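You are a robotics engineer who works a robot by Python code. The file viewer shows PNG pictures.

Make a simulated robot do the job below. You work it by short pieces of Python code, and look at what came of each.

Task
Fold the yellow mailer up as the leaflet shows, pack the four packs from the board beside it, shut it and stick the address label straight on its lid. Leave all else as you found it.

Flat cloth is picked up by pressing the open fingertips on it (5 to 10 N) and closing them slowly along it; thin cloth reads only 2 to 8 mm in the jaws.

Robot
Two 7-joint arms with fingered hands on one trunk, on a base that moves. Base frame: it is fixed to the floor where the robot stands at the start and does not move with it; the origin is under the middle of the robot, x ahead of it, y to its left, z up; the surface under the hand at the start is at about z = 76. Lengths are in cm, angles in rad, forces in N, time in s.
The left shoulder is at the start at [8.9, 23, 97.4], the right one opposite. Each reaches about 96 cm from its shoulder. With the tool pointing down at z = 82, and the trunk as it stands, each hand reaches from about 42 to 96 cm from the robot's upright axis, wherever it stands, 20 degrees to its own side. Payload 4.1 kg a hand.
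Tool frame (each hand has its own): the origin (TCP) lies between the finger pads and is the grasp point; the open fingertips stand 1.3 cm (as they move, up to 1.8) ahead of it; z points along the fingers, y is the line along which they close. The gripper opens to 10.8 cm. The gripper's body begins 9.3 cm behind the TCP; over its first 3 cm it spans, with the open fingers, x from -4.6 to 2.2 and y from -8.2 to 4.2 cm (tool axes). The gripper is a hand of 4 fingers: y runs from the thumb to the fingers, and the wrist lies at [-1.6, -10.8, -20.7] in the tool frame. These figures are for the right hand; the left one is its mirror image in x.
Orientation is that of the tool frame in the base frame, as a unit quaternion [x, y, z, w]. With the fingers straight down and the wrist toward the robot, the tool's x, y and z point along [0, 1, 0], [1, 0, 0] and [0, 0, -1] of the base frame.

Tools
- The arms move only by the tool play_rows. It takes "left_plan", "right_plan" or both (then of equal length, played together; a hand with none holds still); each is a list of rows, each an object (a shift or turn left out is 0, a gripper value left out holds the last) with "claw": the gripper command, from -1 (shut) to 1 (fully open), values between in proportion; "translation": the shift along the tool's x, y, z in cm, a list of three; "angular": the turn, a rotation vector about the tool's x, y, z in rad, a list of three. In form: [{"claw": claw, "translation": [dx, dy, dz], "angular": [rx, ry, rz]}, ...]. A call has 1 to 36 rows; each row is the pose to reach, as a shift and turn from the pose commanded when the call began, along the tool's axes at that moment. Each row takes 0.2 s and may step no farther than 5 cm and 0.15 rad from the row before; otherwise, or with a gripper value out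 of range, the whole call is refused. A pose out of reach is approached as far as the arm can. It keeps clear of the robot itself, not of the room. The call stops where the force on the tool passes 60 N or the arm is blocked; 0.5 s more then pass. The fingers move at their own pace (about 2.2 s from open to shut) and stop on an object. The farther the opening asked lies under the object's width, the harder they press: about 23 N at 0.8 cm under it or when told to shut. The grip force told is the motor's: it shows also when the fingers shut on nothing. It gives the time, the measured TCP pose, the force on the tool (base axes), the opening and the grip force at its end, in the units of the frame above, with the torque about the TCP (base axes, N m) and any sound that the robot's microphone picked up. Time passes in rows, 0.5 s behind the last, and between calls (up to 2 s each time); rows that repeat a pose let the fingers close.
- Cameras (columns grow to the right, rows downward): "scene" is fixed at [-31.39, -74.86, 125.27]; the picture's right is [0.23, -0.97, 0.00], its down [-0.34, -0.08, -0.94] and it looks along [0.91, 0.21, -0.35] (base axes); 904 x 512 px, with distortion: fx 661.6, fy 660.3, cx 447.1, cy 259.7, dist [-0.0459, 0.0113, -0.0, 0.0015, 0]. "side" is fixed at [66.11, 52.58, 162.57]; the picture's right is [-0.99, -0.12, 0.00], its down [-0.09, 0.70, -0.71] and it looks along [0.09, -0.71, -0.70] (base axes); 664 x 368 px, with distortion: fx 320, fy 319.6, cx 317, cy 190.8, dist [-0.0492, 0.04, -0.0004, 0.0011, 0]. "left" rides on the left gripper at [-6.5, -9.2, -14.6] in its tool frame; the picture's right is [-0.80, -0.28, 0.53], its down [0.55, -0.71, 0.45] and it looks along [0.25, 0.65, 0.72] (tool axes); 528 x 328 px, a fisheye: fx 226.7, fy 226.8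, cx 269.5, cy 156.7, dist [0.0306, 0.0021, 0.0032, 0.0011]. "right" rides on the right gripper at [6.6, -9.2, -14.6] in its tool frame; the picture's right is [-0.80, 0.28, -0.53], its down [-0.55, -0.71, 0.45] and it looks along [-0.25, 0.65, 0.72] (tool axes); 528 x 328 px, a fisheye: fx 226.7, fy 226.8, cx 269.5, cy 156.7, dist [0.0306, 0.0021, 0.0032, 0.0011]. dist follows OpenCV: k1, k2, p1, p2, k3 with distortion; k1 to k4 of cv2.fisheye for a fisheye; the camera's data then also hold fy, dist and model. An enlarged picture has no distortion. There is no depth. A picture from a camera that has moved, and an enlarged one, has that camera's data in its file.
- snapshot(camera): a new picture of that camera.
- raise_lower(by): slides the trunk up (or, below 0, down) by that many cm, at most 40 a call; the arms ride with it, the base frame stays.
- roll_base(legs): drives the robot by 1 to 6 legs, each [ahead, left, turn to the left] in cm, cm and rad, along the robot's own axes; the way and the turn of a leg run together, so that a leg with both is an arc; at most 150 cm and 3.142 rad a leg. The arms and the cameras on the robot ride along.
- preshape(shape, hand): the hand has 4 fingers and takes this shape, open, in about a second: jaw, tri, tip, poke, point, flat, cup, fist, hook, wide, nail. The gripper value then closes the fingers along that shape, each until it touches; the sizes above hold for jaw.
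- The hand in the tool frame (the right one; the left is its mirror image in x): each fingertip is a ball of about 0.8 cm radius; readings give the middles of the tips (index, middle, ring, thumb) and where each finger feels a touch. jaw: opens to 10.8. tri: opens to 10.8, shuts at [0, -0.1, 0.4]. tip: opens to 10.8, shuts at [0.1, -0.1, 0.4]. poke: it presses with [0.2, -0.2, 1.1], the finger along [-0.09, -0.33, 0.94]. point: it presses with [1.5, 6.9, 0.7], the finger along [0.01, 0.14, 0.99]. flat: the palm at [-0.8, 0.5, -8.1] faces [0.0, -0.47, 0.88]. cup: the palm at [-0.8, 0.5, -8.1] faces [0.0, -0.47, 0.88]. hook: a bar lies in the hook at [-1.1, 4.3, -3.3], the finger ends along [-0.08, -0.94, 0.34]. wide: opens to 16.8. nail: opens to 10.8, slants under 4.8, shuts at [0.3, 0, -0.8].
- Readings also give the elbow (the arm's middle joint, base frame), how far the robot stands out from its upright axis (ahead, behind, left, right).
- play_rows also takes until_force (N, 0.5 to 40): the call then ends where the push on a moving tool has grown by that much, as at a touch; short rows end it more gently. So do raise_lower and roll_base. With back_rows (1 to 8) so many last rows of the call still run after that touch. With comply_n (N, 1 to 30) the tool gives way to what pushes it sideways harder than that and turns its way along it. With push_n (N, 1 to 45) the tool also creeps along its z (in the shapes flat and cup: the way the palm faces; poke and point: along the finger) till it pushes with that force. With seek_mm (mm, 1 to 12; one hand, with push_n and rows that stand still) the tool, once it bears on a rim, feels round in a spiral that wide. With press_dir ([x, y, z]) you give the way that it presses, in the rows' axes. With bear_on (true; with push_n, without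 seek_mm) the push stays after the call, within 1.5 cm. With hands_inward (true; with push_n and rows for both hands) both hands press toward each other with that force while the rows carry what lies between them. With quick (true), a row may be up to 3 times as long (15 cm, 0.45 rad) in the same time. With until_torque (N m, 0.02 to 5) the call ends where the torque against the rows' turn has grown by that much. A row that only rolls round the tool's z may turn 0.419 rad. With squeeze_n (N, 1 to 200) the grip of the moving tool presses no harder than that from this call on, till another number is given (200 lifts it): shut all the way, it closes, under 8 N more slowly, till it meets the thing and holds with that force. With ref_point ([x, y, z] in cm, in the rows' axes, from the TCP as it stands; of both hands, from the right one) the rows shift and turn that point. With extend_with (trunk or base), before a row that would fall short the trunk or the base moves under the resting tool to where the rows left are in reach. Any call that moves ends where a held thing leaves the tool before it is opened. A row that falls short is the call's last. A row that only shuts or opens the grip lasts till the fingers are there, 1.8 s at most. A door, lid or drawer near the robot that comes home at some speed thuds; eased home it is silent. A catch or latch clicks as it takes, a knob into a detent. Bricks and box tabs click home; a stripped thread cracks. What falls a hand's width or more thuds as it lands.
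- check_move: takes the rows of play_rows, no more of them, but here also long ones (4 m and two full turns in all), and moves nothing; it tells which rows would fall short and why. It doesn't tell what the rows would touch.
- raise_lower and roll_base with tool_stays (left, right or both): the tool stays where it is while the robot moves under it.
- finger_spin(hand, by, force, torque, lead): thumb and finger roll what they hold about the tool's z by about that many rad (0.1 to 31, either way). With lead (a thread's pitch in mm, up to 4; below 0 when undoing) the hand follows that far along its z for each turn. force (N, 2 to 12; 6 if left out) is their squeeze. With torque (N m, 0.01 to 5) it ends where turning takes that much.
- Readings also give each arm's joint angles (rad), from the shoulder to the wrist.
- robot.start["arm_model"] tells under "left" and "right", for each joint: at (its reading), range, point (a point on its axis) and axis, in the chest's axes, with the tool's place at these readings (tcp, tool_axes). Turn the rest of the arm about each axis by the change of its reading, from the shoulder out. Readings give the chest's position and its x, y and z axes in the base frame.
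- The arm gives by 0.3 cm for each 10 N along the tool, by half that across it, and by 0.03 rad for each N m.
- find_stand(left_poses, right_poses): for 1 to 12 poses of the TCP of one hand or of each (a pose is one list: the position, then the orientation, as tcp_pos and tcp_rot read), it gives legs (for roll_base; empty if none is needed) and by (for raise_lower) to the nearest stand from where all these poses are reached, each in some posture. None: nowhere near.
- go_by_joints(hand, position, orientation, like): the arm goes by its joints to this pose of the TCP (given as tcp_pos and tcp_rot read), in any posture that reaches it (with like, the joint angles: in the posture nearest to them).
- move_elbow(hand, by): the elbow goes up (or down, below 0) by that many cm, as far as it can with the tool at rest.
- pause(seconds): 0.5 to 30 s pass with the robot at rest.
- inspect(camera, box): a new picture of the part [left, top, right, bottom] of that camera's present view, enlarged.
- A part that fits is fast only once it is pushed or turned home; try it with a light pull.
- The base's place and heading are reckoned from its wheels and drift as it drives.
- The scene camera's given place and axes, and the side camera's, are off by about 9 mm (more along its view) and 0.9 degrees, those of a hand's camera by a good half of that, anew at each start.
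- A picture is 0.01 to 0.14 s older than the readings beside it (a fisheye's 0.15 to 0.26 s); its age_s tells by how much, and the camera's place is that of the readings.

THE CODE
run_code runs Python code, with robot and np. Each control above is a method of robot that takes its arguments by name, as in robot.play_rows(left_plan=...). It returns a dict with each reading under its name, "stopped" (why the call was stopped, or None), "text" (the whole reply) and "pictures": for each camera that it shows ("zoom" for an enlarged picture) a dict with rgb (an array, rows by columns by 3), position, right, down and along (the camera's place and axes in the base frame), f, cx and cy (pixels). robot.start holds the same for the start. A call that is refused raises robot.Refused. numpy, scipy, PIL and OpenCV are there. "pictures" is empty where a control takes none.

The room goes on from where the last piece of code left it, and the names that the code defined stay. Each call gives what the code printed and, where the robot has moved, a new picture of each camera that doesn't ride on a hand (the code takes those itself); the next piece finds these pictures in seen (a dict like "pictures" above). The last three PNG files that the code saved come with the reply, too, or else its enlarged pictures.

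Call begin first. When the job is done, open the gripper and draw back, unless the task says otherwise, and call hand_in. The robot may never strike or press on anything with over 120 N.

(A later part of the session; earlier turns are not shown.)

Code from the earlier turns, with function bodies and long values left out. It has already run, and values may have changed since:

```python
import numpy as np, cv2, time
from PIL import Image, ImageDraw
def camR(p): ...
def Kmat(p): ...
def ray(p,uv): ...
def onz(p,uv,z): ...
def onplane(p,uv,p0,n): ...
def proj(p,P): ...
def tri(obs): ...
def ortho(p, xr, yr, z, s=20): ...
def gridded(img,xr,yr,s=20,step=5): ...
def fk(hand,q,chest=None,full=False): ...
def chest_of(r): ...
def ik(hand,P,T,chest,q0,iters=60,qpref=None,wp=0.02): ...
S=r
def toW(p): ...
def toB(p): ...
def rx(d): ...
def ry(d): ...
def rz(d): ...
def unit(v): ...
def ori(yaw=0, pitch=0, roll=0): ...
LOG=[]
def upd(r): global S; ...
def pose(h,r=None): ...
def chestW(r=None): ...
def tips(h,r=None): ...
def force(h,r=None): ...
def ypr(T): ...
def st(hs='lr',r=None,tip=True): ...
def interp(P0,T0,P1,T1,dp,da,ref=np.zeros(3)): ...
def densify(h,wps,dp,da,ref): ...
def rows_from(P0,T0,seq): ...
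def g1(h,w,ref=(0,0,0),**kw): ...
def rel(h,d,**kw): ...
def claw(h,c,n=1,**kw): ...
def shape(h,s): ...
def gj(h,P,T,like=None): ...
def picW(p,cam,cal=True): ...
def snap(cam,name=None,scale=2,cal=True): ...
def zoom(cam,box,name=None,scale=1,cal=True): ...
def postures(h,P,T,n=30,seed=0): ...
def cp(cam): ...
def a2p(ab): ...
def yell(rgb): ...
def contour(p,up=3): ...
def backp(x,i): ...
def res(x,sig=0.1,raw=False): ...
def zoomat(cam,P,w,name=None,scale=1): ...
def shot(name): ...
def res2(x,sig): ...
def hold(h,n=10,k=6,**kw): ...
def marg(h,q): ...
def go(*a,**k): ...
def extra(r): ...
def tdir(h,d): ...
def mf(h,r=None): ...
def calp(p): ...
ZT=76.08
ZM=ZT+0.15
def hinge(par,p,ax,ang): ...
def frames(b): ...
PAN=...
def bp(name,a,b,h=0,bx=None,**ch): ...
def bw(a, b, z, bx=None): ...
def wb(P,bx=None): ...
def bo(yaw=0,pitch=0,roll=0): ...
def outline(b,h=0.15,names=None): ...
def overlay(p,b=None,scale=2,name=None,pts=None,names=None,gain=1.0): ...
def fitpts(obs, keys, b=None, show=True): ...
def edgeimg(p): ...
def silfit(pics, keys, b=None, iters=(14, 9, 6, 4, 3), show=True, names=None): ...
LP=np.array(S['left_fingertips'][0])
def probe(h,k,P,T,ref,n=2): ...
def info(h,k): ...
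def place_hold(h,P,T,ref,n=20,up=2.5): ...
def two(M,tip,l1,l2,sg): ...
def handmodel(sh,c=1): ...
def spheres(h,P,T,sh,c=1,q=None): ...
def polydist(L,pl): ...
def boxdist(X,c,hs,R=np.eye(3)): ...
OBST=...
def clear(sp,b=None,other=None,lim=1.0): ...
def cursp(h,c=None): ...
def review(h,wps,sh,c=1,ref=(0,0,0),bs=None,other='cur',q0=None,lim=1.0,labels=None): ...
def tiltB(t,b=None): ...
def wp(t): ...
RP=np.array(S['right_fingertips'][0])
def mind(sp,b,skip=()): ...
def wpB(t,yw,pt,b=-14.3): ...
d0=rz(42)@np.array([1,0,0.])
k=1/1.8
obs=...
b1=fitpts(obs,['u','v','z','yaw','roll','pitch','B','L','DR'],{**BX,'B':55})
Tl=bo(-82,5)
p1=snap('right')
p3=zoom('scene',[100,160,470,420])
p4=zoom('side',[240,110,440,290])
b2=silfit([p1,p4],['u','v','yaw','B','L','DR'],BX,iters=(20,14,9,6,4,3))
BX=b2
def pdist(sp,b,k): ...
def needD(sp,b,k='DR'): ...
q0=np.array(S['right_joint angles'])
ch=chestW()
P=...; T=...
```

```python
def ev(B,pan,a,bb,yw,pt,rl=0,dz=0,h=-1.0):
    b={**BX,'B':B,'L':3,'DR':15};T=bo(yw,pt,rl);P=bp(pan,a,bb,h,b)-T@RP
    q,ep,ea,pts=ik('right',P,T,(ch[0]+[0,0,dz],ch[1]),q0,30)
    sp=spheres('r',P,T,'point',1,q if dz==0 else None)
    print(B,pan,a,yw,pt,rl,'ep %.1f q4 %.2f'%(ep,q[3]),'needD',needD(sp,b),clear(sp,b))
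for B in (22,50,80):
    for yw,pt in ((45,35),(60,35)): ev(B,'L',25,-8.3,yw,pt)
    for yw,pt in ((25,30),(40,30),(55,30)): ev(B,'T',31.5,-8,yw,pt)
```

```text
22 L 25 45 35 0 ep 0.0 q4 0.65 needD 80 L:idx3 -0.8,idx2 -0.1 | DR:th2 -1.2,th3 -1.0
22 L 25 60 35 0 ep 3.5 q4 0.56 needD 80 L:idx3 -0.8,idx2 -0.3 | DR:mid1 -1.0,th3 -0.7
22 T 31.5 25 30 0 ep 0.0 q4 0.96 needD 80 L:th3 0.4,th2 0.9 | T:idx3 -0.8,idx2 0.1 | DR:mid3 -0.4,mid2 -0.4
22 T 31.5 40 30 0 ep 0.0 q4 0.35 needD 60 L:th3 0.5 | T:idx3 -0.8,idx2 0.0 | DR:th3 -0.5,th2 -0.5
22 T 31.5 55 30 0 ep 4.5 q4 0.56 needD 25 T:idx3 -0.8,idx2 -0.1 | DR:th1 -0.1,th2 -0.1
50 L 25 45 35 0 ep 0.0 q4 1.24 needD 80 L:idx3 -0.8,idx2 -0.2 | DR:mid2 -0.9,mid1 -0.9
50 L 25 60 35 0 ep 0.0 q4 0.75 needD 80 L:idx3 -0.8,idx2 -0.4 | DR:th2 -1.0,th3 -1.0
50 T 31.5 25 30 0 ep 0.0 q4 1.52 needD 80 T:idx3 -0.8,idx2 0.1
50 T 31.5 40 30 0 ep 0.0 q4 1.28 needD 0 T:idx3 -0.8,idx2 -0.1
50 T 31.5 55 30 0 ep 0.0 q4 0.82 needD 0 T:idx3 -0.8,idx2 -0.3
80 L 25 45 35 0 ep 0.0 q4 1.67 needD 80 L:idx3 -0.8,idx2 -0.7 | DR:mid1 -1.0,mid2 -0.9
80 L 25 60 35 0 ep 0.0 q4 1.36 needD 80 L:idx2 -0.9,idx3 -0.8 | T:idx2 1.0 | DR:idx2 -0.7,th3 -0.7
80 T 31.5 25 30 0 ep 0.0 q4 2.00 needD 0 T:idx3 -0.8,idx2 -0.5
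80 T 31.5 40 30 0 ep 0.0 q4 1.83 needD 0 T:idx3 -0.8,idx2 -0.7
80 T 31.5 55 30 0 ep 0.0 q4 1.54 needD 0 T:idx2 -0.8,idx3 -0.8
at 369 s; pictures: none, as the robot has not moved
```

```python
def wpT(B,L,yw,pt,a=32.8,bb=-7.6,h=-1.5): return (bp('T',a,bb,h,B=B,L=L),bo(yw,pt))
path=[(22,0,30,28),(28,8,33,30),(38,12,38,32),(50,12,44,34),(65,12,52,36),(80,12,62,36),(92,12,72,36),(104,12,78,36)]
W=[(bp('T',32.8,-13,6),bo(30,25)),(bp('T',32.8,-13,-2.3),bo(30,28)),wpT(22,-1,30,28,h=-2.3)]
review('r',W+[wpT(*p) for p in path],'point',ref=RP,bs=[BX]*3+[{**BX,'B':t[0],'L':t[1]} for t in path],labels=['a','b','c']+[t[0] for t in path]);
go(r=W+[wpT(*p) for p in path],rref=RP,check=True);
print(clear(cursp('l'),{**BX,'B':104,'L':12}))
```

```text
a ok m0.90 j3 q6 0.1 ez113 
b ok m0.31 j4 q6 0.5 ez105 DR:th2 0.1,th1 0.5
c ok m0.52 j4 q6 0.3 ez105 L:th3 -0.4,th2 0.1 | T:idx2 -0.9,idx3 -0.8 | DR:th2 -1.0,th3 -0.8
22 ok m0.62 j4 q6 0.2 ez106 L:th3 0.0,th2 0.5 | T:idx3 -0.8,idx2 -0.4 | DR:th3 -0.3,th2 -0.3
28 ok m0.89 j4 q6 0.2 ez108 L:th3 0.9 | T:idx3 -0.8,idx2 -0.4 | DR:th3 0.8,th2 0.8
38 ok m1.09 j4 q6 0.2 ez111 T:idx3 -0.8,idx2 -0.6
50 ok m1.10 j3 q6 0.3 ez113 T:idx3 -0.8,idx2 -0.8
65 ok m1.11 j3 q6 0.4 ez115 T:idx2 -0.9,idx3 -0.8
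80 ok m1.03 j4 q6 0.6 ez117 T:idx2 -0.3,idx3 -0.2
92 ok m1.03 j4 q6 0.7 ez117 T:idx2 0.4,idx3 0.4
104 ok m0.97 j4 q6 0.8 ez117 T:idx3 0.6,idx2 0.9
every row is in reach
right fingertips at the last pose, as now bent (base frame): [[52.4, -32.4, 100.6], [50.4, -42.2, 101.1], [51.6, -43.4, 101.5], [50.9, -36.4, 101.0]]
base:idx3 -0.5 | L:palm 0.2,ring1 0.5 | DL:wrist -0.8,palm -0.1 | table:idx3 -0.2
at 369 s; pictures: scene, side
```

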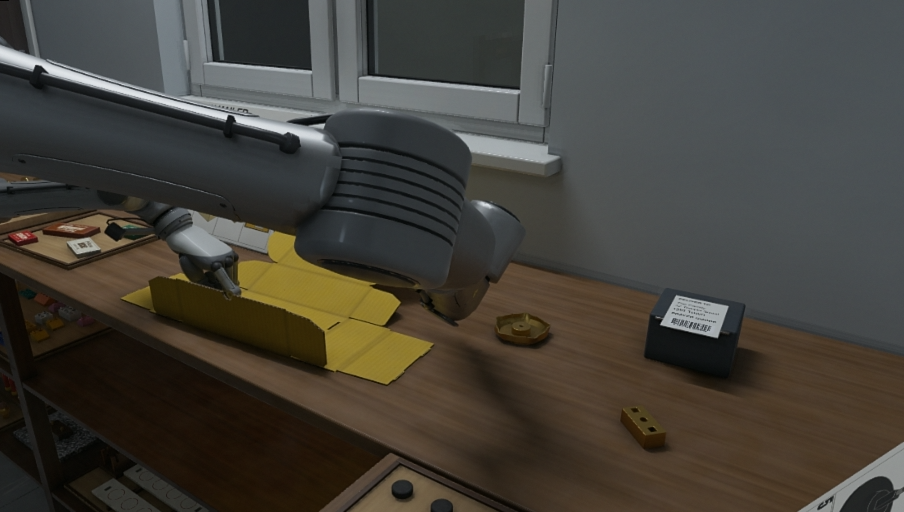

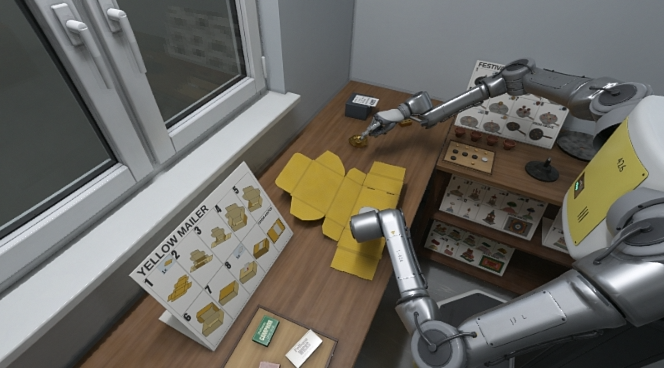

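```python
go(r=([70,-28,98],ori(35,15)))
ref_pics=[snap('right'),snap('left')]
print(tips('l')[0],force('l'))
r=upd(robot.roll_base(legs=[[8,0,0]],tool_stays='both')); print(r['stopped'],r['robot x, y, heading']); print(tips('l')[0],force('l'))
r=upd(robot.raise_lower(by=-5,tool_stays='both')); print(r['stopped']); st()
hold('l',20,6,press_dir=tdir('l',[0,0,-1])); print(wb(tips('l')[0]),force('l'))
p1=snap('right');p3=zoom('scene',[100,160,470,420]);p4=zoom('side',[240,110,440,290])
for pp in (ref_pics[:1],[p1],[p3],[p4]): silfit(pp,['u','v','yaw','B','L'],BX,iters=(14,9,6,4,3))
q0=np.array(S['right_joint angles']);ch=chestW()
for B in (22,50,80):
    for yw,pt in ((55,35),(65,35),(75,35)): ev(B,'T',32,-7.7,yw,pt)
```

```text
[58.82 -1.92 76.81] [-2.02  3.41 20.7 ]
None [7.63, -2.39, -0.356]
[58.7  -1.72 76.64] [-2.03  2.01 19.8 ]
None
l P [58.57  5.05 75.72] ypr [-76.4   7.7  -0.5] F [-2.1  1.8 19.3] w 10.37 gf 0.2 point q [ 0.52  0.71 -0.84  2.11  1.03 -1.02 -0.2 ] elb [36. 45. 91.]
   tips [[58.7, -1.82, 76.65], [59.29, 6.85, 81.71], [60.77, 7.53, 82.34], [58.24, 1.88, 79.14]]
r P [ 70.01 -27.89  97.97] ypr [35.  15.1 -0.2] F [0.1 0.4 0.2] w 10.34 gf 0.1 point q [ 1.68  1.54 -2.06  2.14  0.51 -0.2   1.21] elb [ 32. -57. 129.]
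   tips [[74.53, -22.87, 99.75], [68.77, -30.1, 103.68], [69.31, -31.69, 104.37], [71.54, -25.45, 101.56]]
   >> None ['left_touch: [[-1.79, 7.01, 0.46], -, -, -]']
[-1.68  2.7   0.52] [-1.33  2.7  20.3 ]
{'u': 60.56, 'v': -4.61, 'yaw': 5.88, 'B': 24.52, 'L': -3.75} n 381 med 0.093
{'u': 60.48, 'v': -4.45, 'yaw': 5.72, 'B': 24.26, 'L': -3.38} n 383 med 0.094
{'u': 60.91, 'v': -4.3, 'yaw': 6.03, 'B': 23.31, 'L': -3.71} n 290 med 0.051
{'u': 61.06, 'v': -4.16, 'yaw': 6.15, 'B': 26.55, 'L': -6.33} n 306 med 0.087
22 T 32 55 35 0 ep 0.0 q4 0.70 needD 20 T:idx3 -0.8,idx2 -0.2 | DR:th1 -0.0,th2 -0.0
22 T 32 65 35 0 ep 1.3 q4 0.43 needD 0 T:idx3 -0.8,idx2 -0.3
22 T 32 75 35 0 ep 4.9 q4 0.67 needD 0 T:idx3 -0.8,idx2 -0.4
50 T 32 55 35 0 ep 0.0 q4 1.37 needD 0 T:idx3 -0.8,idx2 -0.4
50 T 32 65 35 0 ep 0.0 q4 1.12 needD 0 T:idx3 -0.8,idx2 -0.5
50 T 32 75 35 0 ep 0.0 q4 0.76 needD 0 T:idx3 -0.8,idx2 -0.8
80 T 32 55 35 0 ep 0.0 q4 1.88 needD 0 T:idx2 -0.8,idx3 -0.8
80 T 32 65 35 0 ep 0.0 q4 1.72 needD 0 T:idx2 -0.9,idx3 -0.8
80 T 32 75 35 0 ep 0.0 q4 1.52 needD 0 T:idx2 -0.7,idx3 -0.6
at 376 s; pictures: scene, side, 379_zoom.png, 380_zoom.png
```

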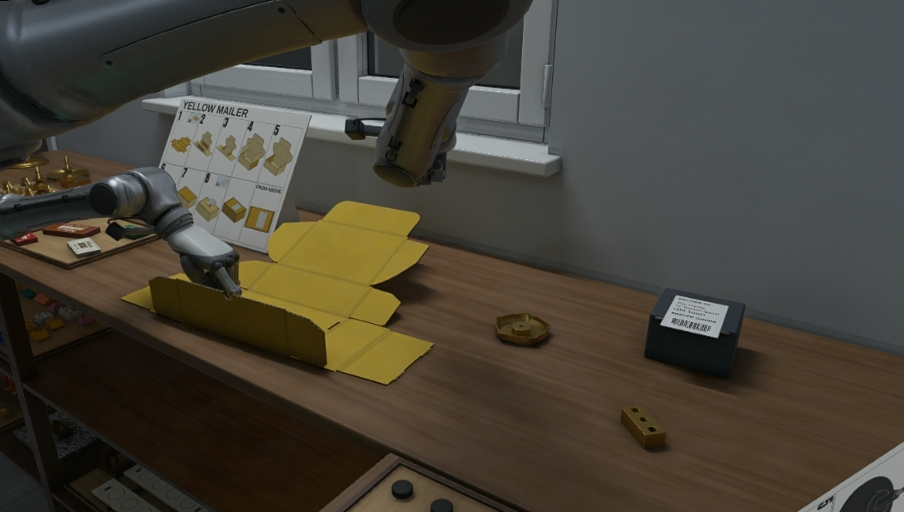

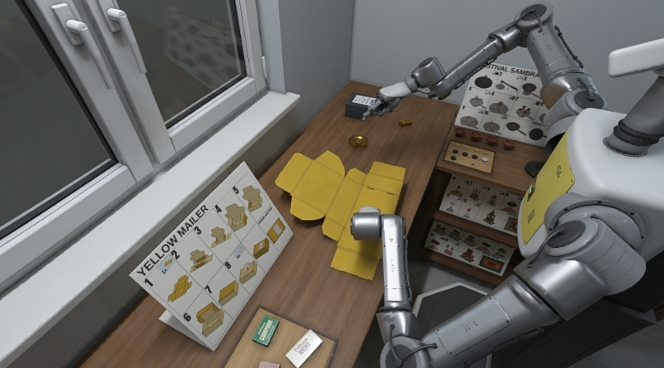

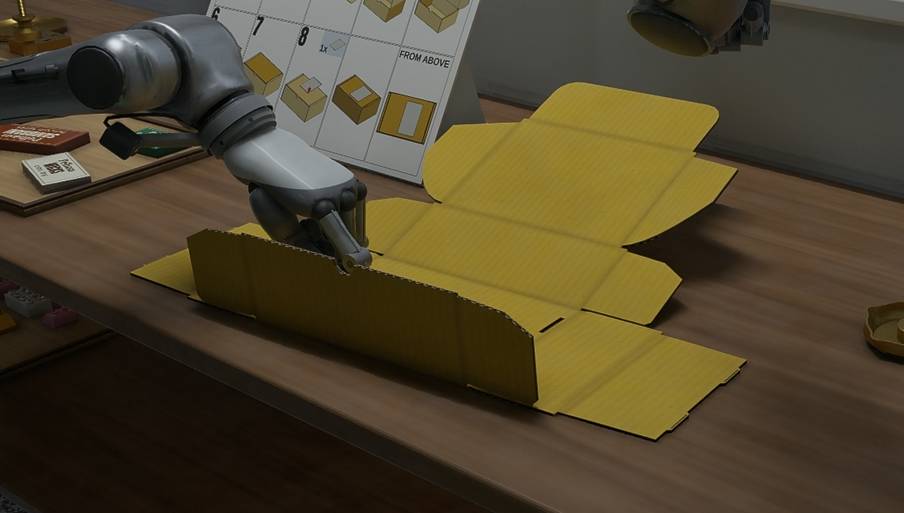

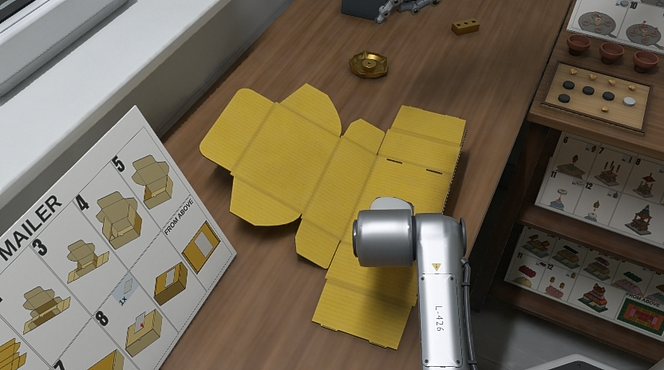

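```python
BX.update(u=60.75,v=-4.35,yaw=5.9,B=24,L=-3.7,DR=14)
def wpT(B,L,yw,pt,a=32.3,bb=-7.4,h=-1.7): return (bp('T',a,bb,h,B=B,L=L),bo(yw,pt))
path=[(24,-1,54,42),(28,7,56,42),(38,11,60,42),(50,11,66,42),(65,11,74,40),(80,11,80,38),(90,11,84,36),(98,11,86,36)]
T0=bo(52,42); d0=rz(58)@np.array([1,0,0.]); e=bp('T',32.3,-7.4,-3.0)
W=[(e-d0*5.5+[0,0,8],T0),(e-d0*5.5+[0,0,0.8],T0),(e,T0)]
review('r',W+[wpT(*p) for p in path],'point',ref=RP,bs=[BX]*3+[{**BX,'B':t[0],'L':t[1]} for t in path],labels=['a','b','c']+[t[0] for t in path]);
print(clear(cursp('l'),{**BX,'B':98,'L':11}))
r=go(r=W+[wpT(*p) for p in path],rref=RP,check=True)
if 'every row' in r['text']:
    go(r=W[:1],rref=RP,dp=2.5,da=0.07); print(clear(cursp('r'),lim=3))
    go(r=W[1:2],rref=RP,dp=1.5); print(clear(cursp('r'),lim=3))
    go(r=W[2:],rref=RP,dp=0.7); info('r',0)
    go(r=[wpT(*p) for p in path[:3]],rref=RP,dp=0.7,hold=2); info('r',0)
    snap('right','b.png'); p4=zoom('side',[240,90,440,290]); overlay(p4,{**BX,'B':38,'L':11},1.8,'a.png');
```

```text
a ok m0.95 j4 q6 0.7 ez104 
b ok m0.69 j4 q6 0.8 ez99 DR:th3 0.7,idx2 0.8 | dish:fore -2.1
c ok m0.35 j4 q6 0.9 ez98 T:idx2 -0.6,idx1 0.0 | DR:th1 0.2,palm 0.3 | table:fore 0.6 | dish:fore -1.9
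24 ok m0.48 j4 q6 0.9 ez99 T:idx2 -0.8,idx3 -0.8 | DR:th1 -0.3 | dish:fore -1.0
28 ok m0.74 j4 q6 0.8 ez102 T:idx2 -0.8,idx3 -0.8 | DR:th1 0.2,th2 0.5
38 ok m0.95 j4 q6 0.8 ez104 T:idx2 -0.9,idx3 -0.8
50 ok m1.06 j4 q6 0.8 ez107 T:idx2 -0.9,idx3 -0.6
65 ok m1.10 j6 q6 0.9 ez109 T:idx2 -0.4,idx3 -0.1
80 ok m1.07 j6 q6 0.9 ez111 T:idx2 0.4,idx3 0.5
90 ok m1.00 j4 q6 1.0 ez112 T:idx3 0.8,idx2 0.9
98 ok m0.91 j4 q6 0.9 ez112 T:idx3 0.8
base:idx3 -0.5 | DL:wrist 0.8 | table:idx3 -0.2
every row is in reach
right fingertips at the last pose, as now bent (base frame): [[55.6, -33.0, 101.0], [54.9, -43.1, 101.5], [56.3, -44.1, 101.9], [54.5, -37.3, 101.4]]

L:idx3 1.1,idx2 2.1 | T:idx3 1.4,idx2 2.6 | DR:th3 0.6,idx2 0.7 | table:fore 2.1 | dish:fore -1.3,wrist 2.0
tip [31.67 -7.26  6.58] F [0.4 0.1 0.2] other [ 0.9  1.8 20.3] c None 
tip [26.03 -7.28 17.08] F [ 0.5 -0.8 -0.8] other [ 0.6  2.2 20.2] c [-1.65 -2.13  2.25]
at 388 s; pictures: scene, side, b.png, a.png
```

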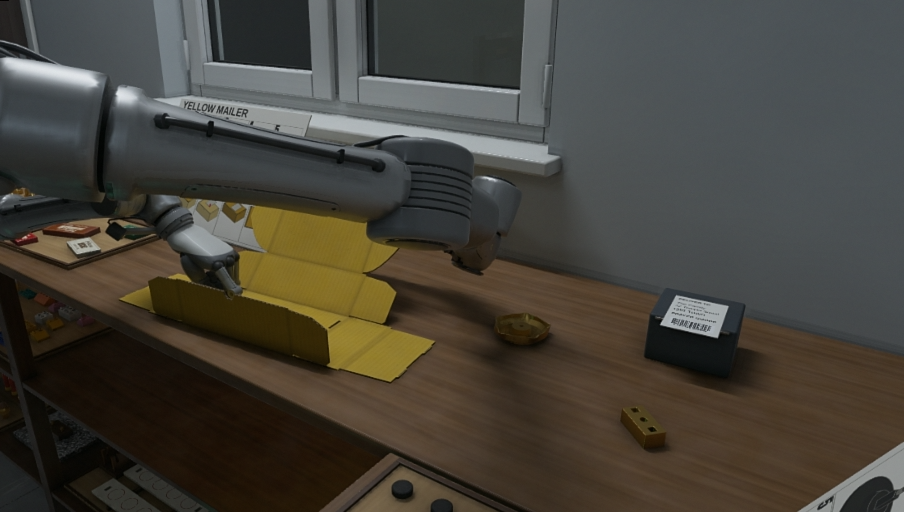

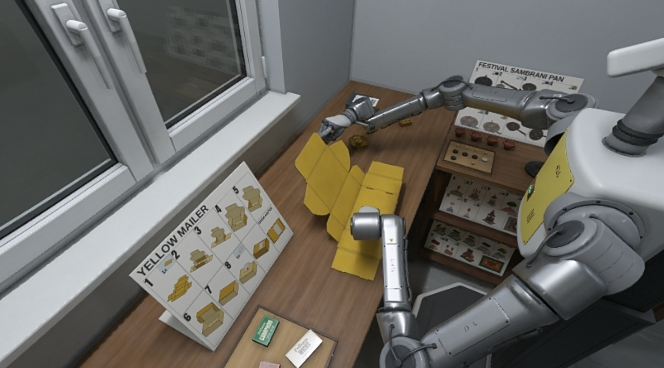

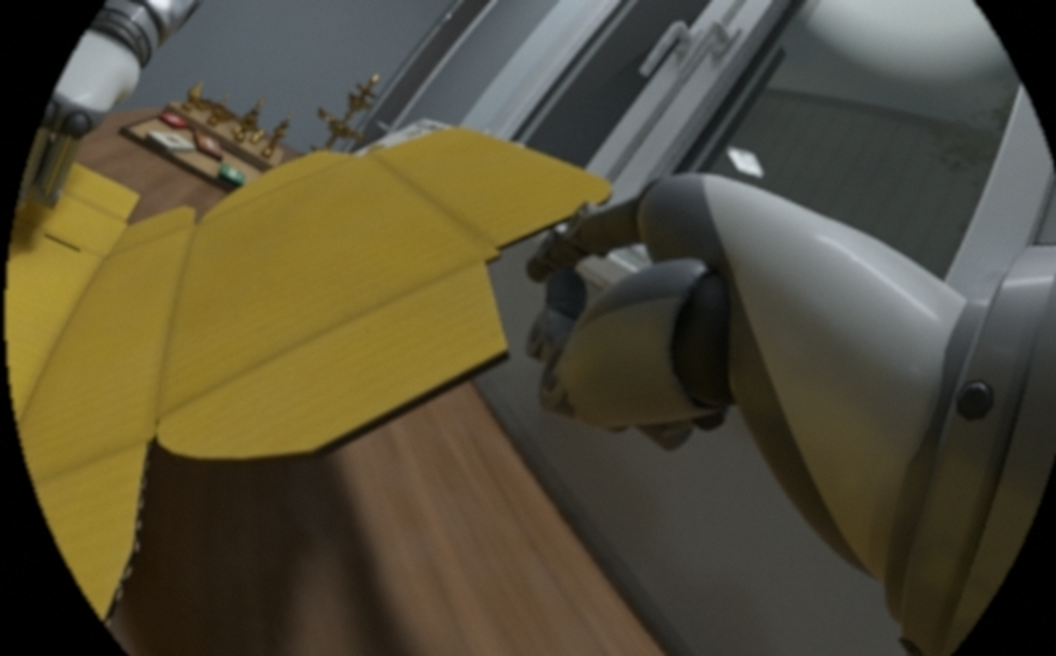

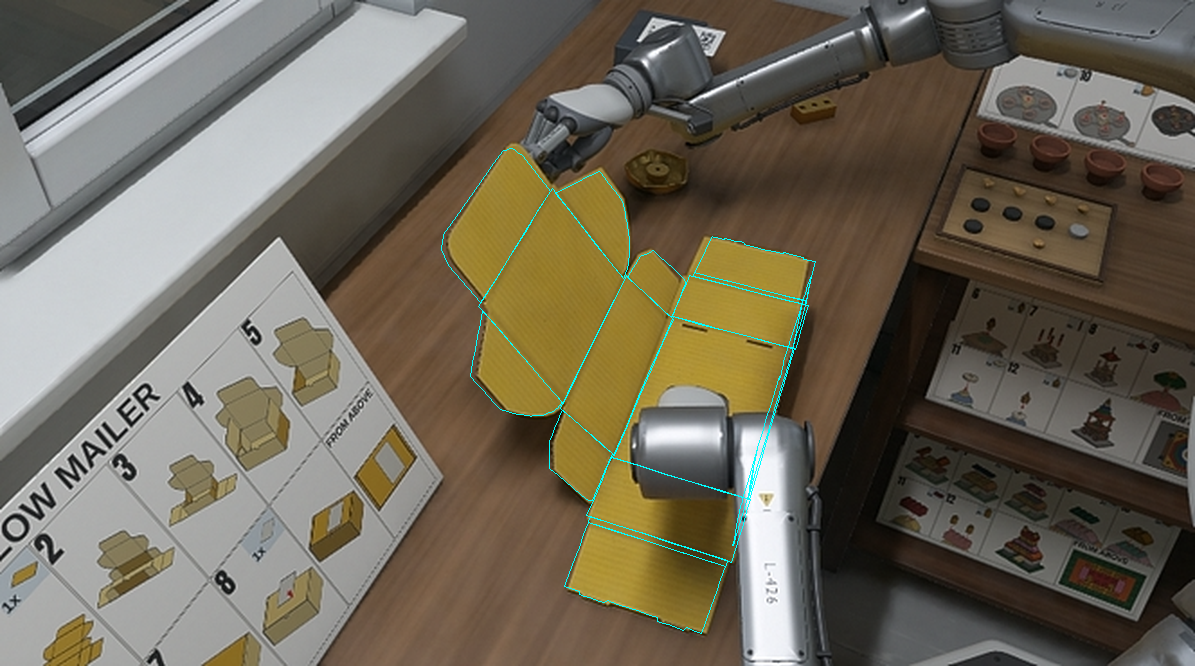

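```python
ps=snap('scene');s0=robot.start['pictures']['scene']['rgb']
def crop(im,b,k=8): return cv2.resize(im[b[1]:b[3],b[0]:b[2]],None,fx=k,fy=k,interpolation=cv2.INTER_CUBIC)
b=(485,300,560,355)
Image.fromarray(np.clip(np.hstack([crop(s0,b),crop(ps['rgb'],b)])*1.6,0,255).astype(np.uint8)).save('a.png')
zoom('scene',[480,300,570,355],'b.png')
print([ (l['clock'],np.round(l['right_force'],1).tolist()) for l in LOG[-5:]])
```

```text
[(376.0, [-0.1, -0.3, 0.3]), (378.5, [0.3, 0.4, -0.2]), (379.9, [3.3, -2.7, 1.4]), (382.9, [0.4, 0.0, 0.2]), (388.0, [0.3, -1.4, 0.2])]
at 388 s; pictures: a.png, b.png
```

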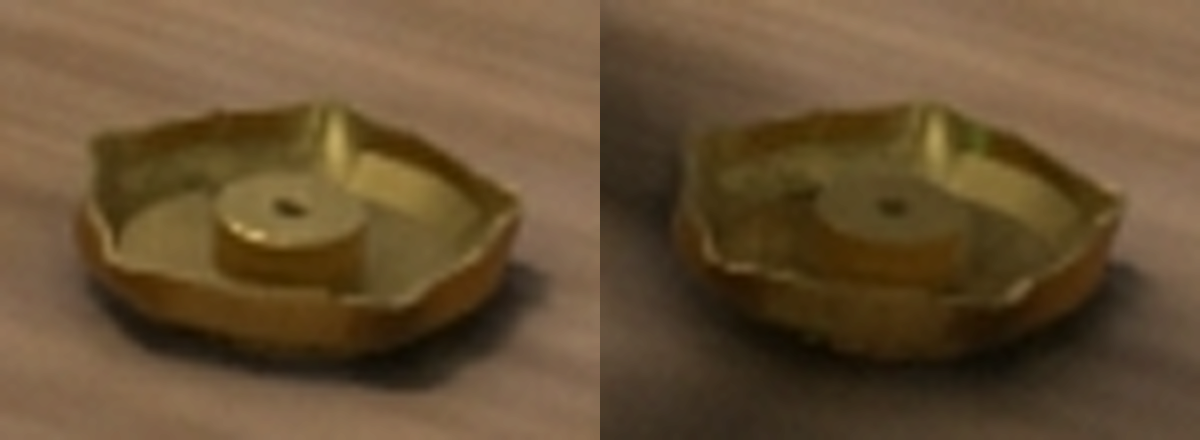

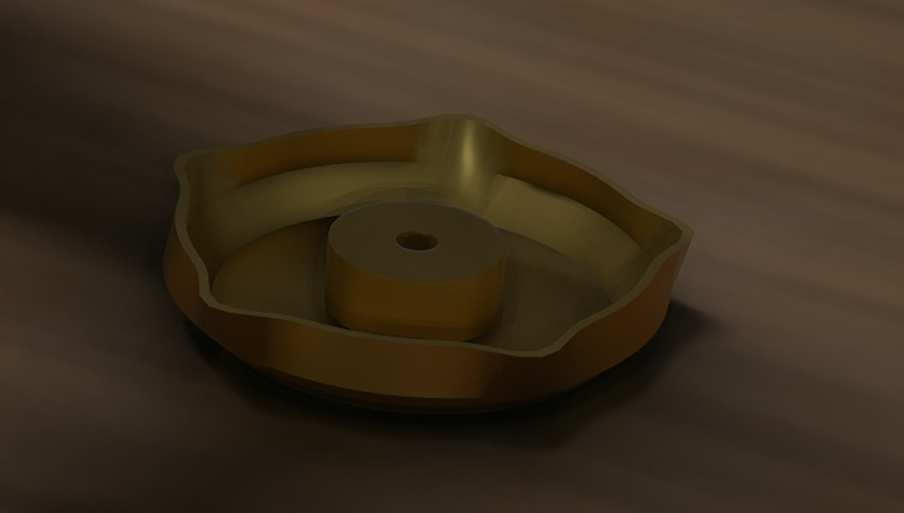

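```python
BX.update(u=60.8,v=-4.3,yaw=7.0)
go(r=[wpT(*p) for p in path[3:5]],rref=RP,dp=0.8,da=0.05,hold=2); info('r',0)
go(r=[wpT(*p,h=-1.2) for p in path[5:]],rref=RP,dp=0.8,da=0.05,hold=2); info('r',0)
p1=snap('right');p3=zoom('scene',[100,100,470,420]);p4=zoom('side',[240,90,440,290])
b1=silfit([p1,p3,p4],['u','v','yaw','B','L'],{**BX,'B':98,'L':11},iters=(20,14,9,6,4,3)); overlay(p4,b1,1.8,'a.png')
go(r=[wpT(B,L,yw,38) for B,L,yw in ((85,8,82),(70,5,76),(55,0,70),(46,0,64))],rref=RP,dp=1.5,da=0.07); info('r',0)
P,T=pose('r'); go(r=[(P+[-1,-7,0],T),([66,-30,100],ori(45,10))],dp=2)
p1=snap('right');p3=zoom('scene',[100,100,470,420]);p4=zoom('side',[240,90,440,290])
for B in (56,64): b2=silfit([p1,p3,p4],['u','v','yaw','B','L'],{**b1,'B':B,'L':3},iters=(20,14,9,6,4,3))
overlay(p3,b2,1.3,'b.png');overlay(p1,b2,2,'c.png');
```

```text
tip [16.17 -7.48 23.65] F [ 0.6 -0.4 -0.6] other [ 0.9  1.5 19.6] c [-1.05 -2.51  2.04] 
tip [ 1.52 -7.23 24.88] F [0.8 0.5 0.3] other [ 1.2  1.  19.3] c [-0.55 -0.09 -0.12] 
{'u': 61.08, 'v': -4.12, 'yaw': 7.19, 'B': 96.89, 'L': 11.51} n 914 med 0.091
tip [25.81 -7.32 17.08] F [0.9 0.7 0.4] other [ 1.5  1.7 19. ] c None 
{'u': 61.04, 'v': -4.16, 'yaw': 6.78, 'B': 58.84, 'L': -0.45} n 902 med 0.089
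{'u': 61.04, 'v': -4.15, 'yaw': 6.78, 'B': 58.82, 'L': -0.4} n 898 med 0.088
at 405 s; pictures: scene, side, a.png, b.png, c.png
```

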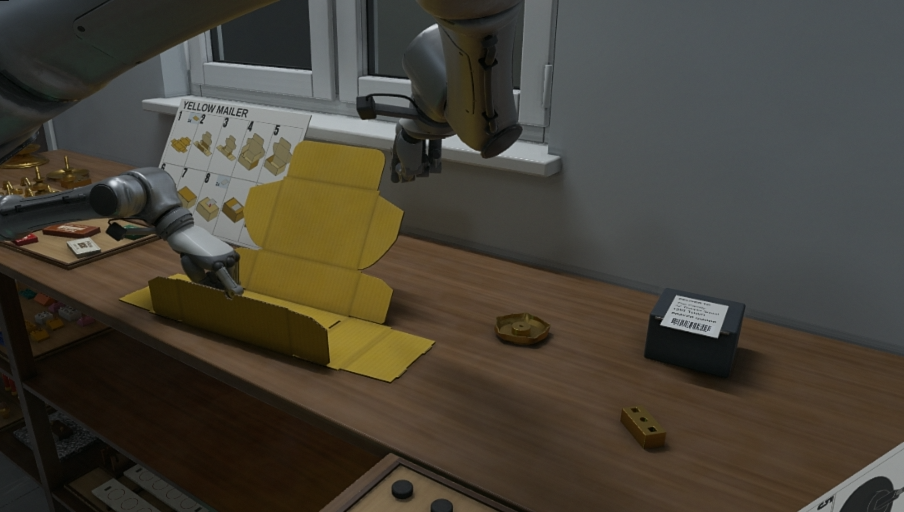

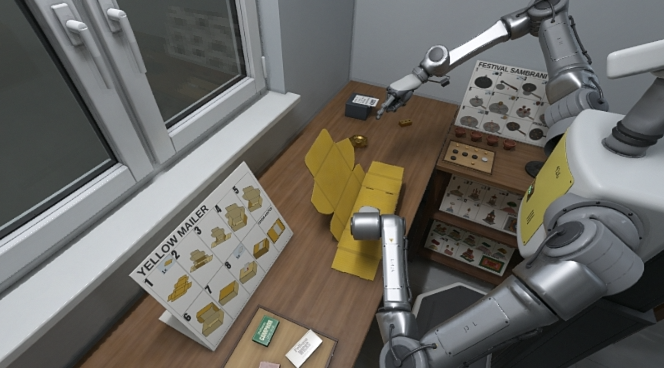

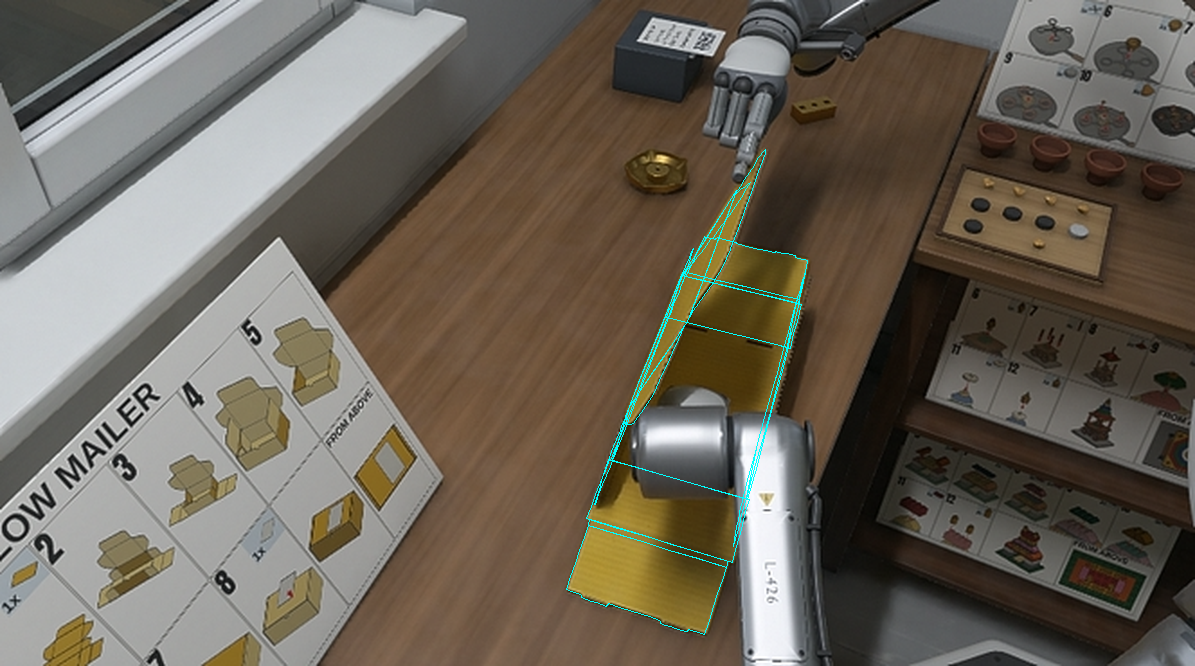

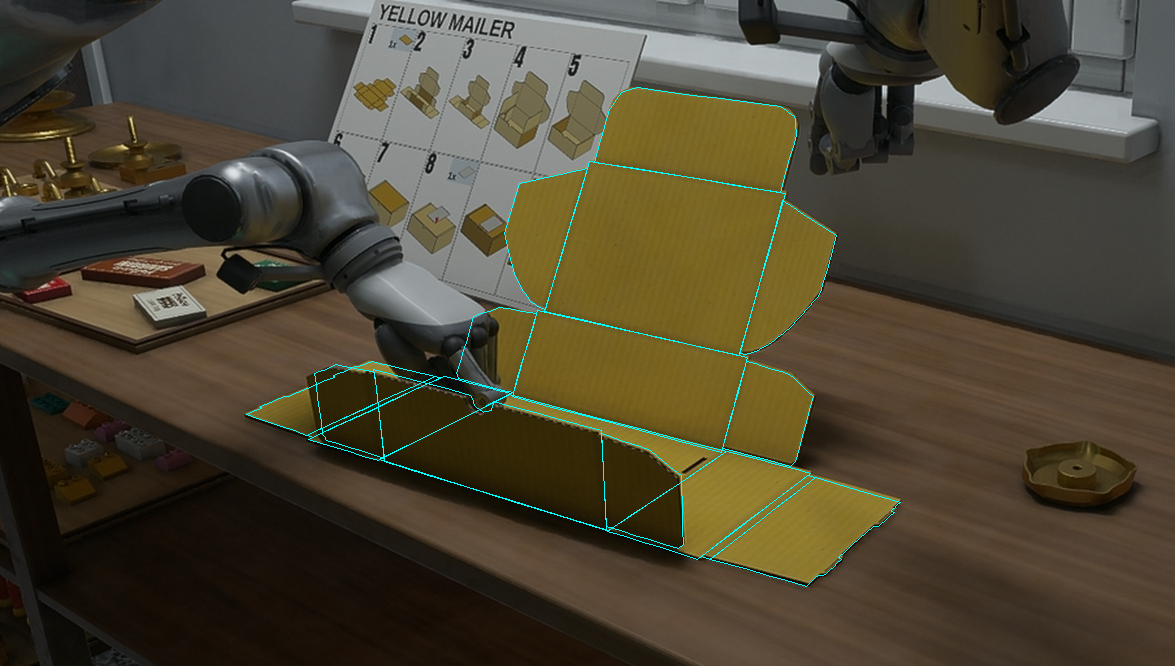

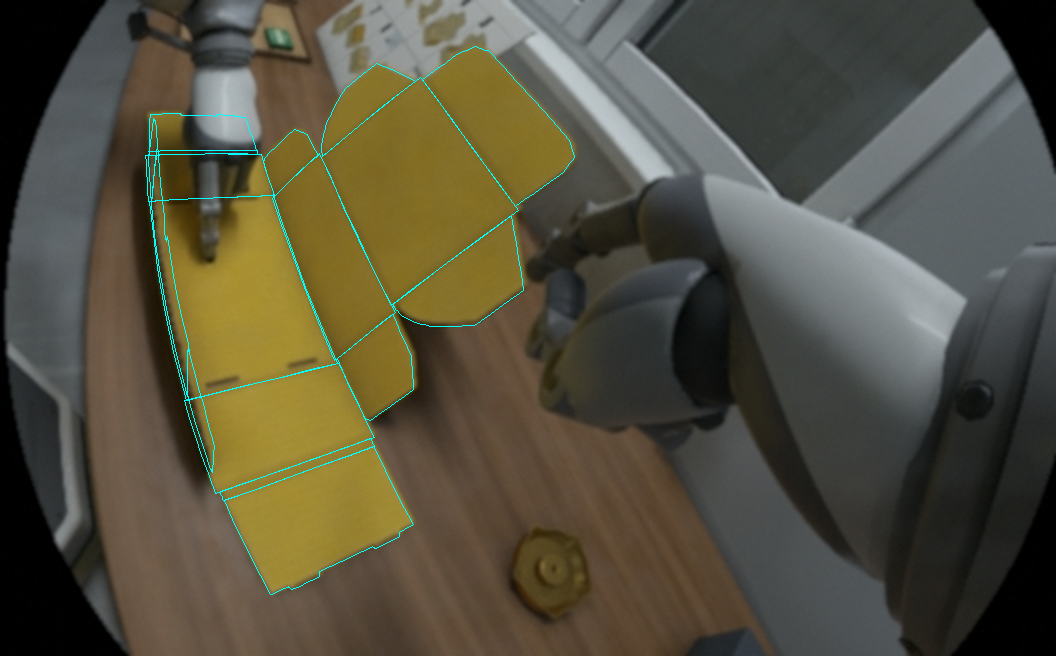

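```python
BX=b2; BX.update(u=60.95,v=-4.25,yaw=6.7)
Tl=bo(-82,8); hp=bw(-0.5,16.5,1.0)
review('l',[(hp,Tl)],'point',ref=LP,bs=[{**BX,'B':130,'L':12}],lim=1.5)
path=[(54,0,68,36),(62,4,72,36),(75,9,78,36),(90,11,84,36),(105,11,86,34),(117,11,86,32),(128,11,86,30)]
e=bp('T',32.3,-7.4,-2.8); T0=bo(68,36); d0=rz(72+7)@np.array([1,0,0.])
W=[(e-d0*6+[0,0,1],T0),(e,T0)]
spl=spheres('l',hp-Tl@LP,Tl,'point')
review('r',W+[wpT(*p,h=-1.1) for p in path],'point',ref=RP,bs=[BX]*2+[{**BX,'B':t[0],'L':t[1]} for t in path],labels=['a','b']+[t[0] for t in path],other=spl);
go(r=W+[wpT(*p,h=-1.1) for p in path],rref=RP,check=True);
rel('l',[0,0,2.2]); place_hold('l',hp,Tl,LP,20,up=2)
```

```text
0 ok m0.37 j4 q6 -0.9 ez97 SL:idx3 -0.1 | table:idx3 0.2
a ok m0.97 j4 q6 1.0 ez110 
b ok m0.95 j4 q6 0.9 ez108 T:idx2 -0.2,idx1 0.4
54 ok m0.93 j4 q6 0.9 ez108 T:idx3 -0.8,idx2 -0.7
62 ok m1.08 j4 q6 0.9 ez109 T:idx2 -0.9,idx3 -0.8
75 ok m1.06 j6 q6 0.9 ez111 T:idx2 -0.5,idx3 -0.4
90 ok m1.00 j4 q6 1.0 ez111 T:idx3 0.2,idx2 0.3
105 ok m0.81 j4 q6 0.9 ez112 T:idx3 0.2,idx2 0.7
117 ok m0.66 j4 q6 0.8 ez112 T:idx3 0.2
128 ok m0.57 j4 q6 0.8 ez112 T:idx3 0.2
every row is in reach
right fingertips at the last pose, as now bent (base frame): [[43.9, -30.1, 94.7], [43.5, -40.1, 96.3], [44.8, -41.0, 96.7], [42.9, -34.4, 95.5]]
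hold [-0.54 16.02  0.64] [-1.6  4.2 20.1]
at 413 s; pictures: scene, side
```

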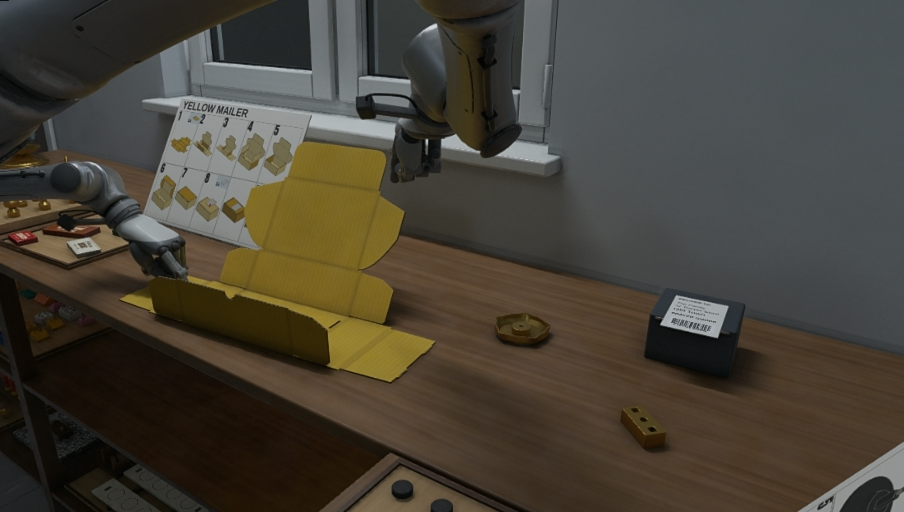

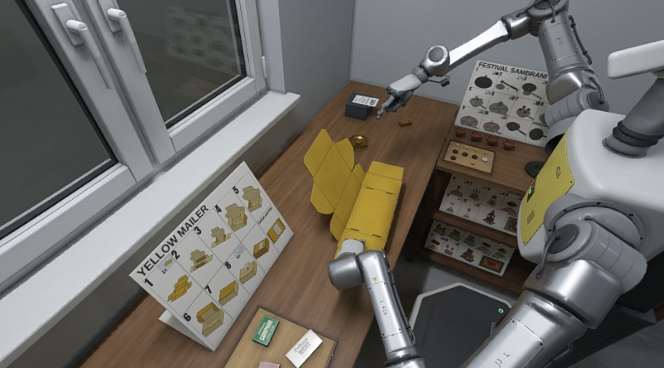

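```python
go(r=W[:1],rref=RP,dp=2.5,da=0.07); go(r=W[1:],rref=RP,dp=1); info('r',0)
go(r=[wpT(*p,h=-1.1) for p in path[1:5]],rref=RP,dp=1,da=0.05,hold=2); info('r',0)
go(r=[wpT(*p,h=-1.1) for p in path[5:]],rref=RP,dp=0.8,da=0.05,hold=3); info('r',0)
p1=snap('right');p3=zoom('scene',[100,100,470,420]);p4=zoom('side',[240,90,440,290])
b1=silfit([p1,p3,p4],['u','v','yaw','B','L'],{**BX,'B':128,'L':11},iters=(20,14,9,6,4,3)); overlay(p4,b1,1.8,'a.png');overlay(p1,b1,2,'b.png');overlay(p3,b1,1.3,'c.png');
```

```text
tip [22.52 -7.17 20.3 ] F [1.3 0.3 0.2] other [-1.4 -1.2 22.6] c None 
tip [-1.24 -7.72 23.62] F [0.4 0.4 0.1] other [-0.  -1.1 20.3] c [-0.66 -0.17 -0.28] 
tip [-10.07  -7.24  18.66] F [0.5 0.3 0.3] other [-0.4 -0.5 20.9] c [-0.49 -0.15 -0.48] 
{'u': 60.97, 'v': -4.28, 'yaw': 7.51, 'B': 126.75, 'L': 11.4} n 863 med 0.099
at 427 s; pictures: scene, side, a.png, b.png, c.png
```

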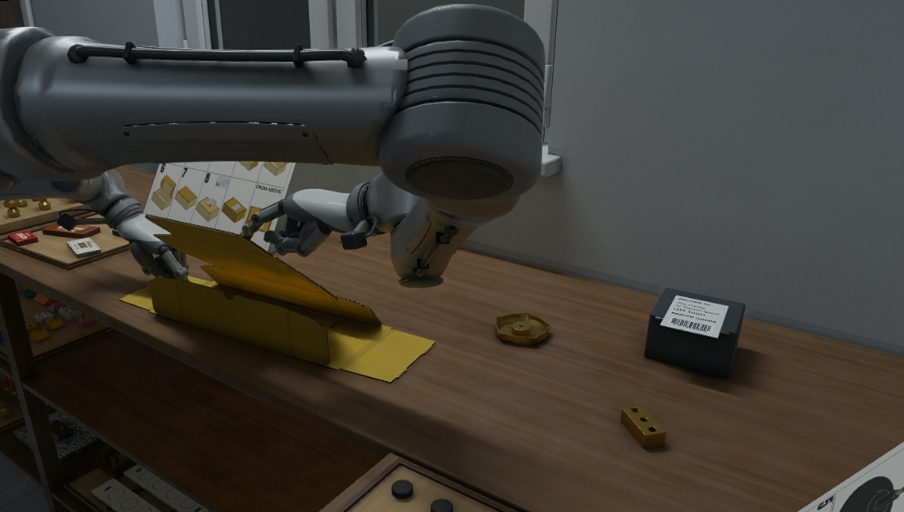

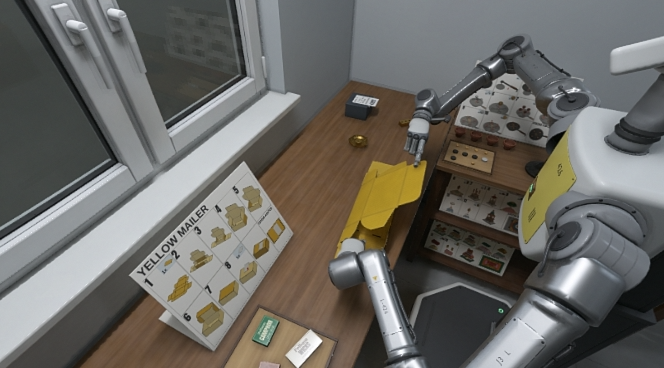

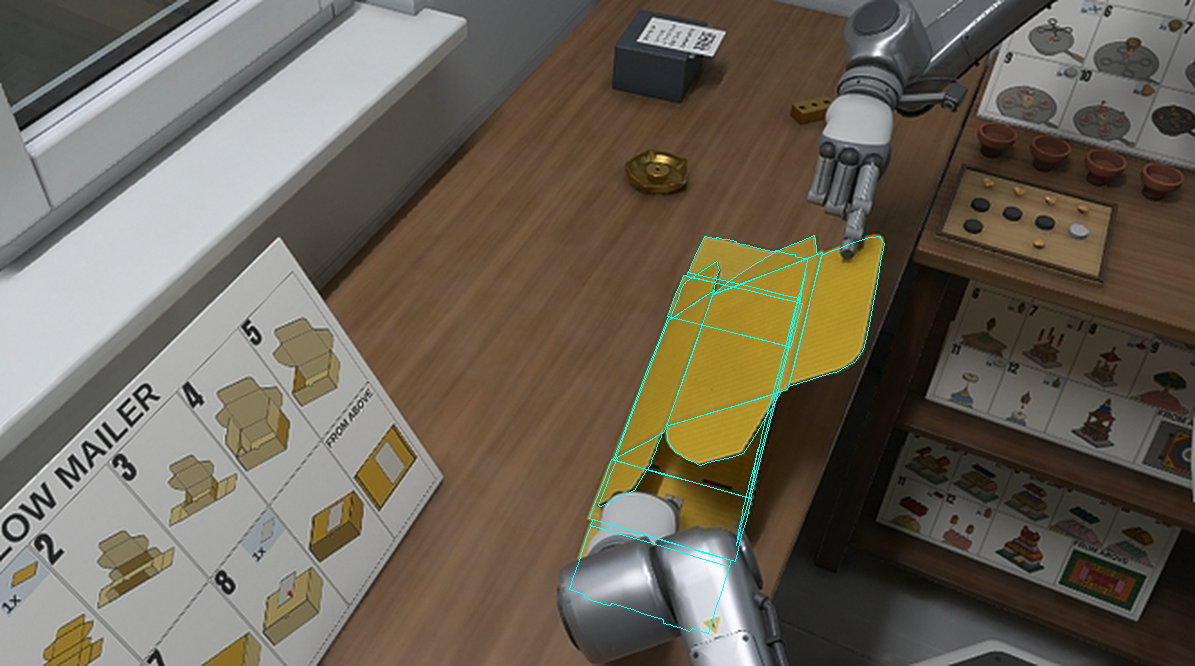

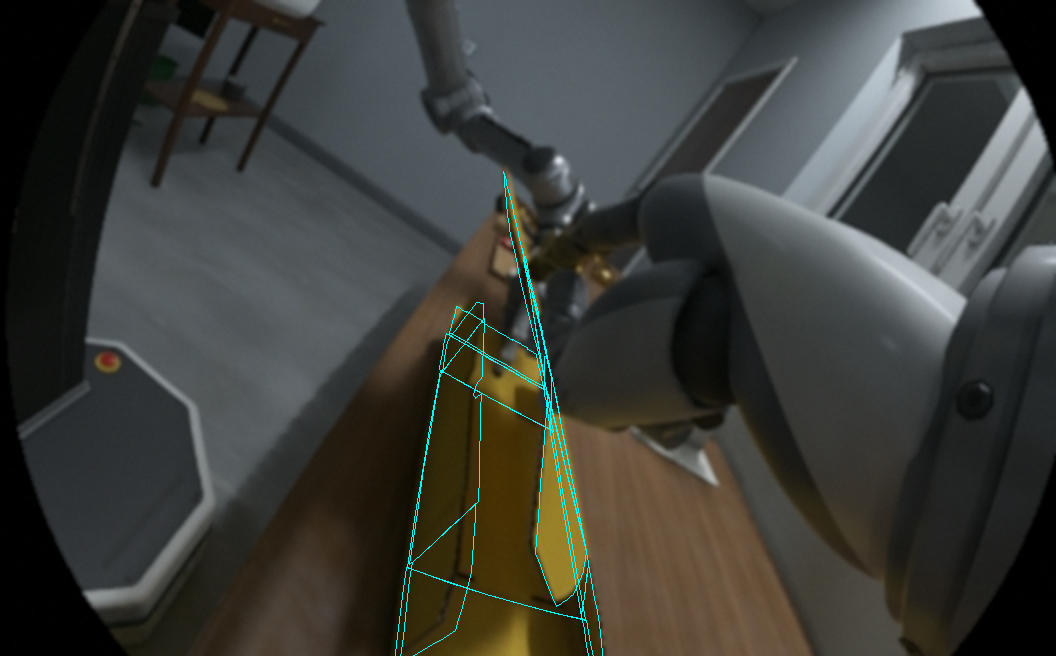

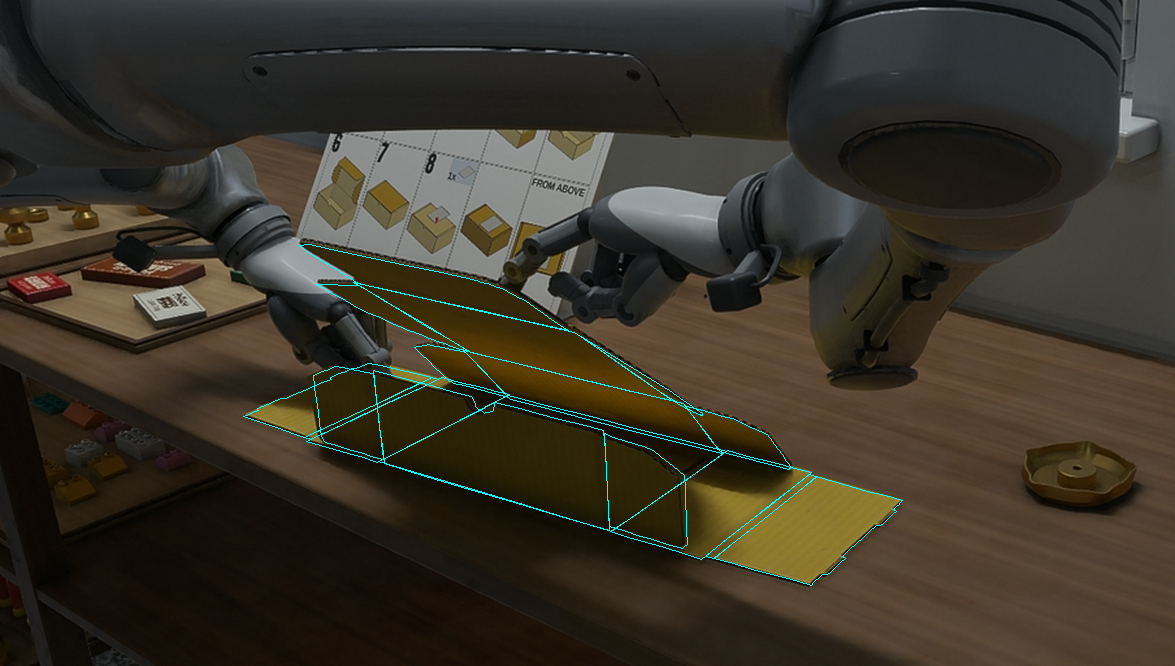

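```python
go(r=[wpT(B,L,yw,pt,h=-1.1) for B,L,yw,pt in ((115,9,86,32),(103,5,86,34),(92,2,84,34),(80,0,80,34))],rref=RP,dp=1.5,da=0.07); info('r',0)
P,T=pose('r'); go(r=[(P+[0,-9,0],T),(bw(0,-27,20),bo(80,10))],dp=2)
p1=snap('right');p2=snap('left');p3=zoom('scene',[100,100,470,420]);p4=zoom('side',[240,90,440,290])
for B in (84,92): b2=silfit([p1,p3,p4],['u','v','yaw','B','L'],{**b1,'B':B,'L':1},iters=(20,14,9,6,4,3))
overlay(p3,b2,1.3,'a.png');overlay(p1,b2,2,'b.png');overlay(p2,b2,2,'c.png');
```

```text
tip [12.62 -7.26 24.73] F [ 0.  -0.4  0.3] other [-0.2 -0.3 19.8] c None 
{'u': 60.93, 'v': -4.3, 'yaw': 7.13, 'B': 89.85, 'L': 3.82} n 880 med 0.138
{'u': 60.93, 'v': -4.29, 'yaw': 7.13, 'B': 89.82, 'L': 3.85} n 881 med 0.138
at 434 s; pictures: scene, side, a.png, b.png, c.png
```

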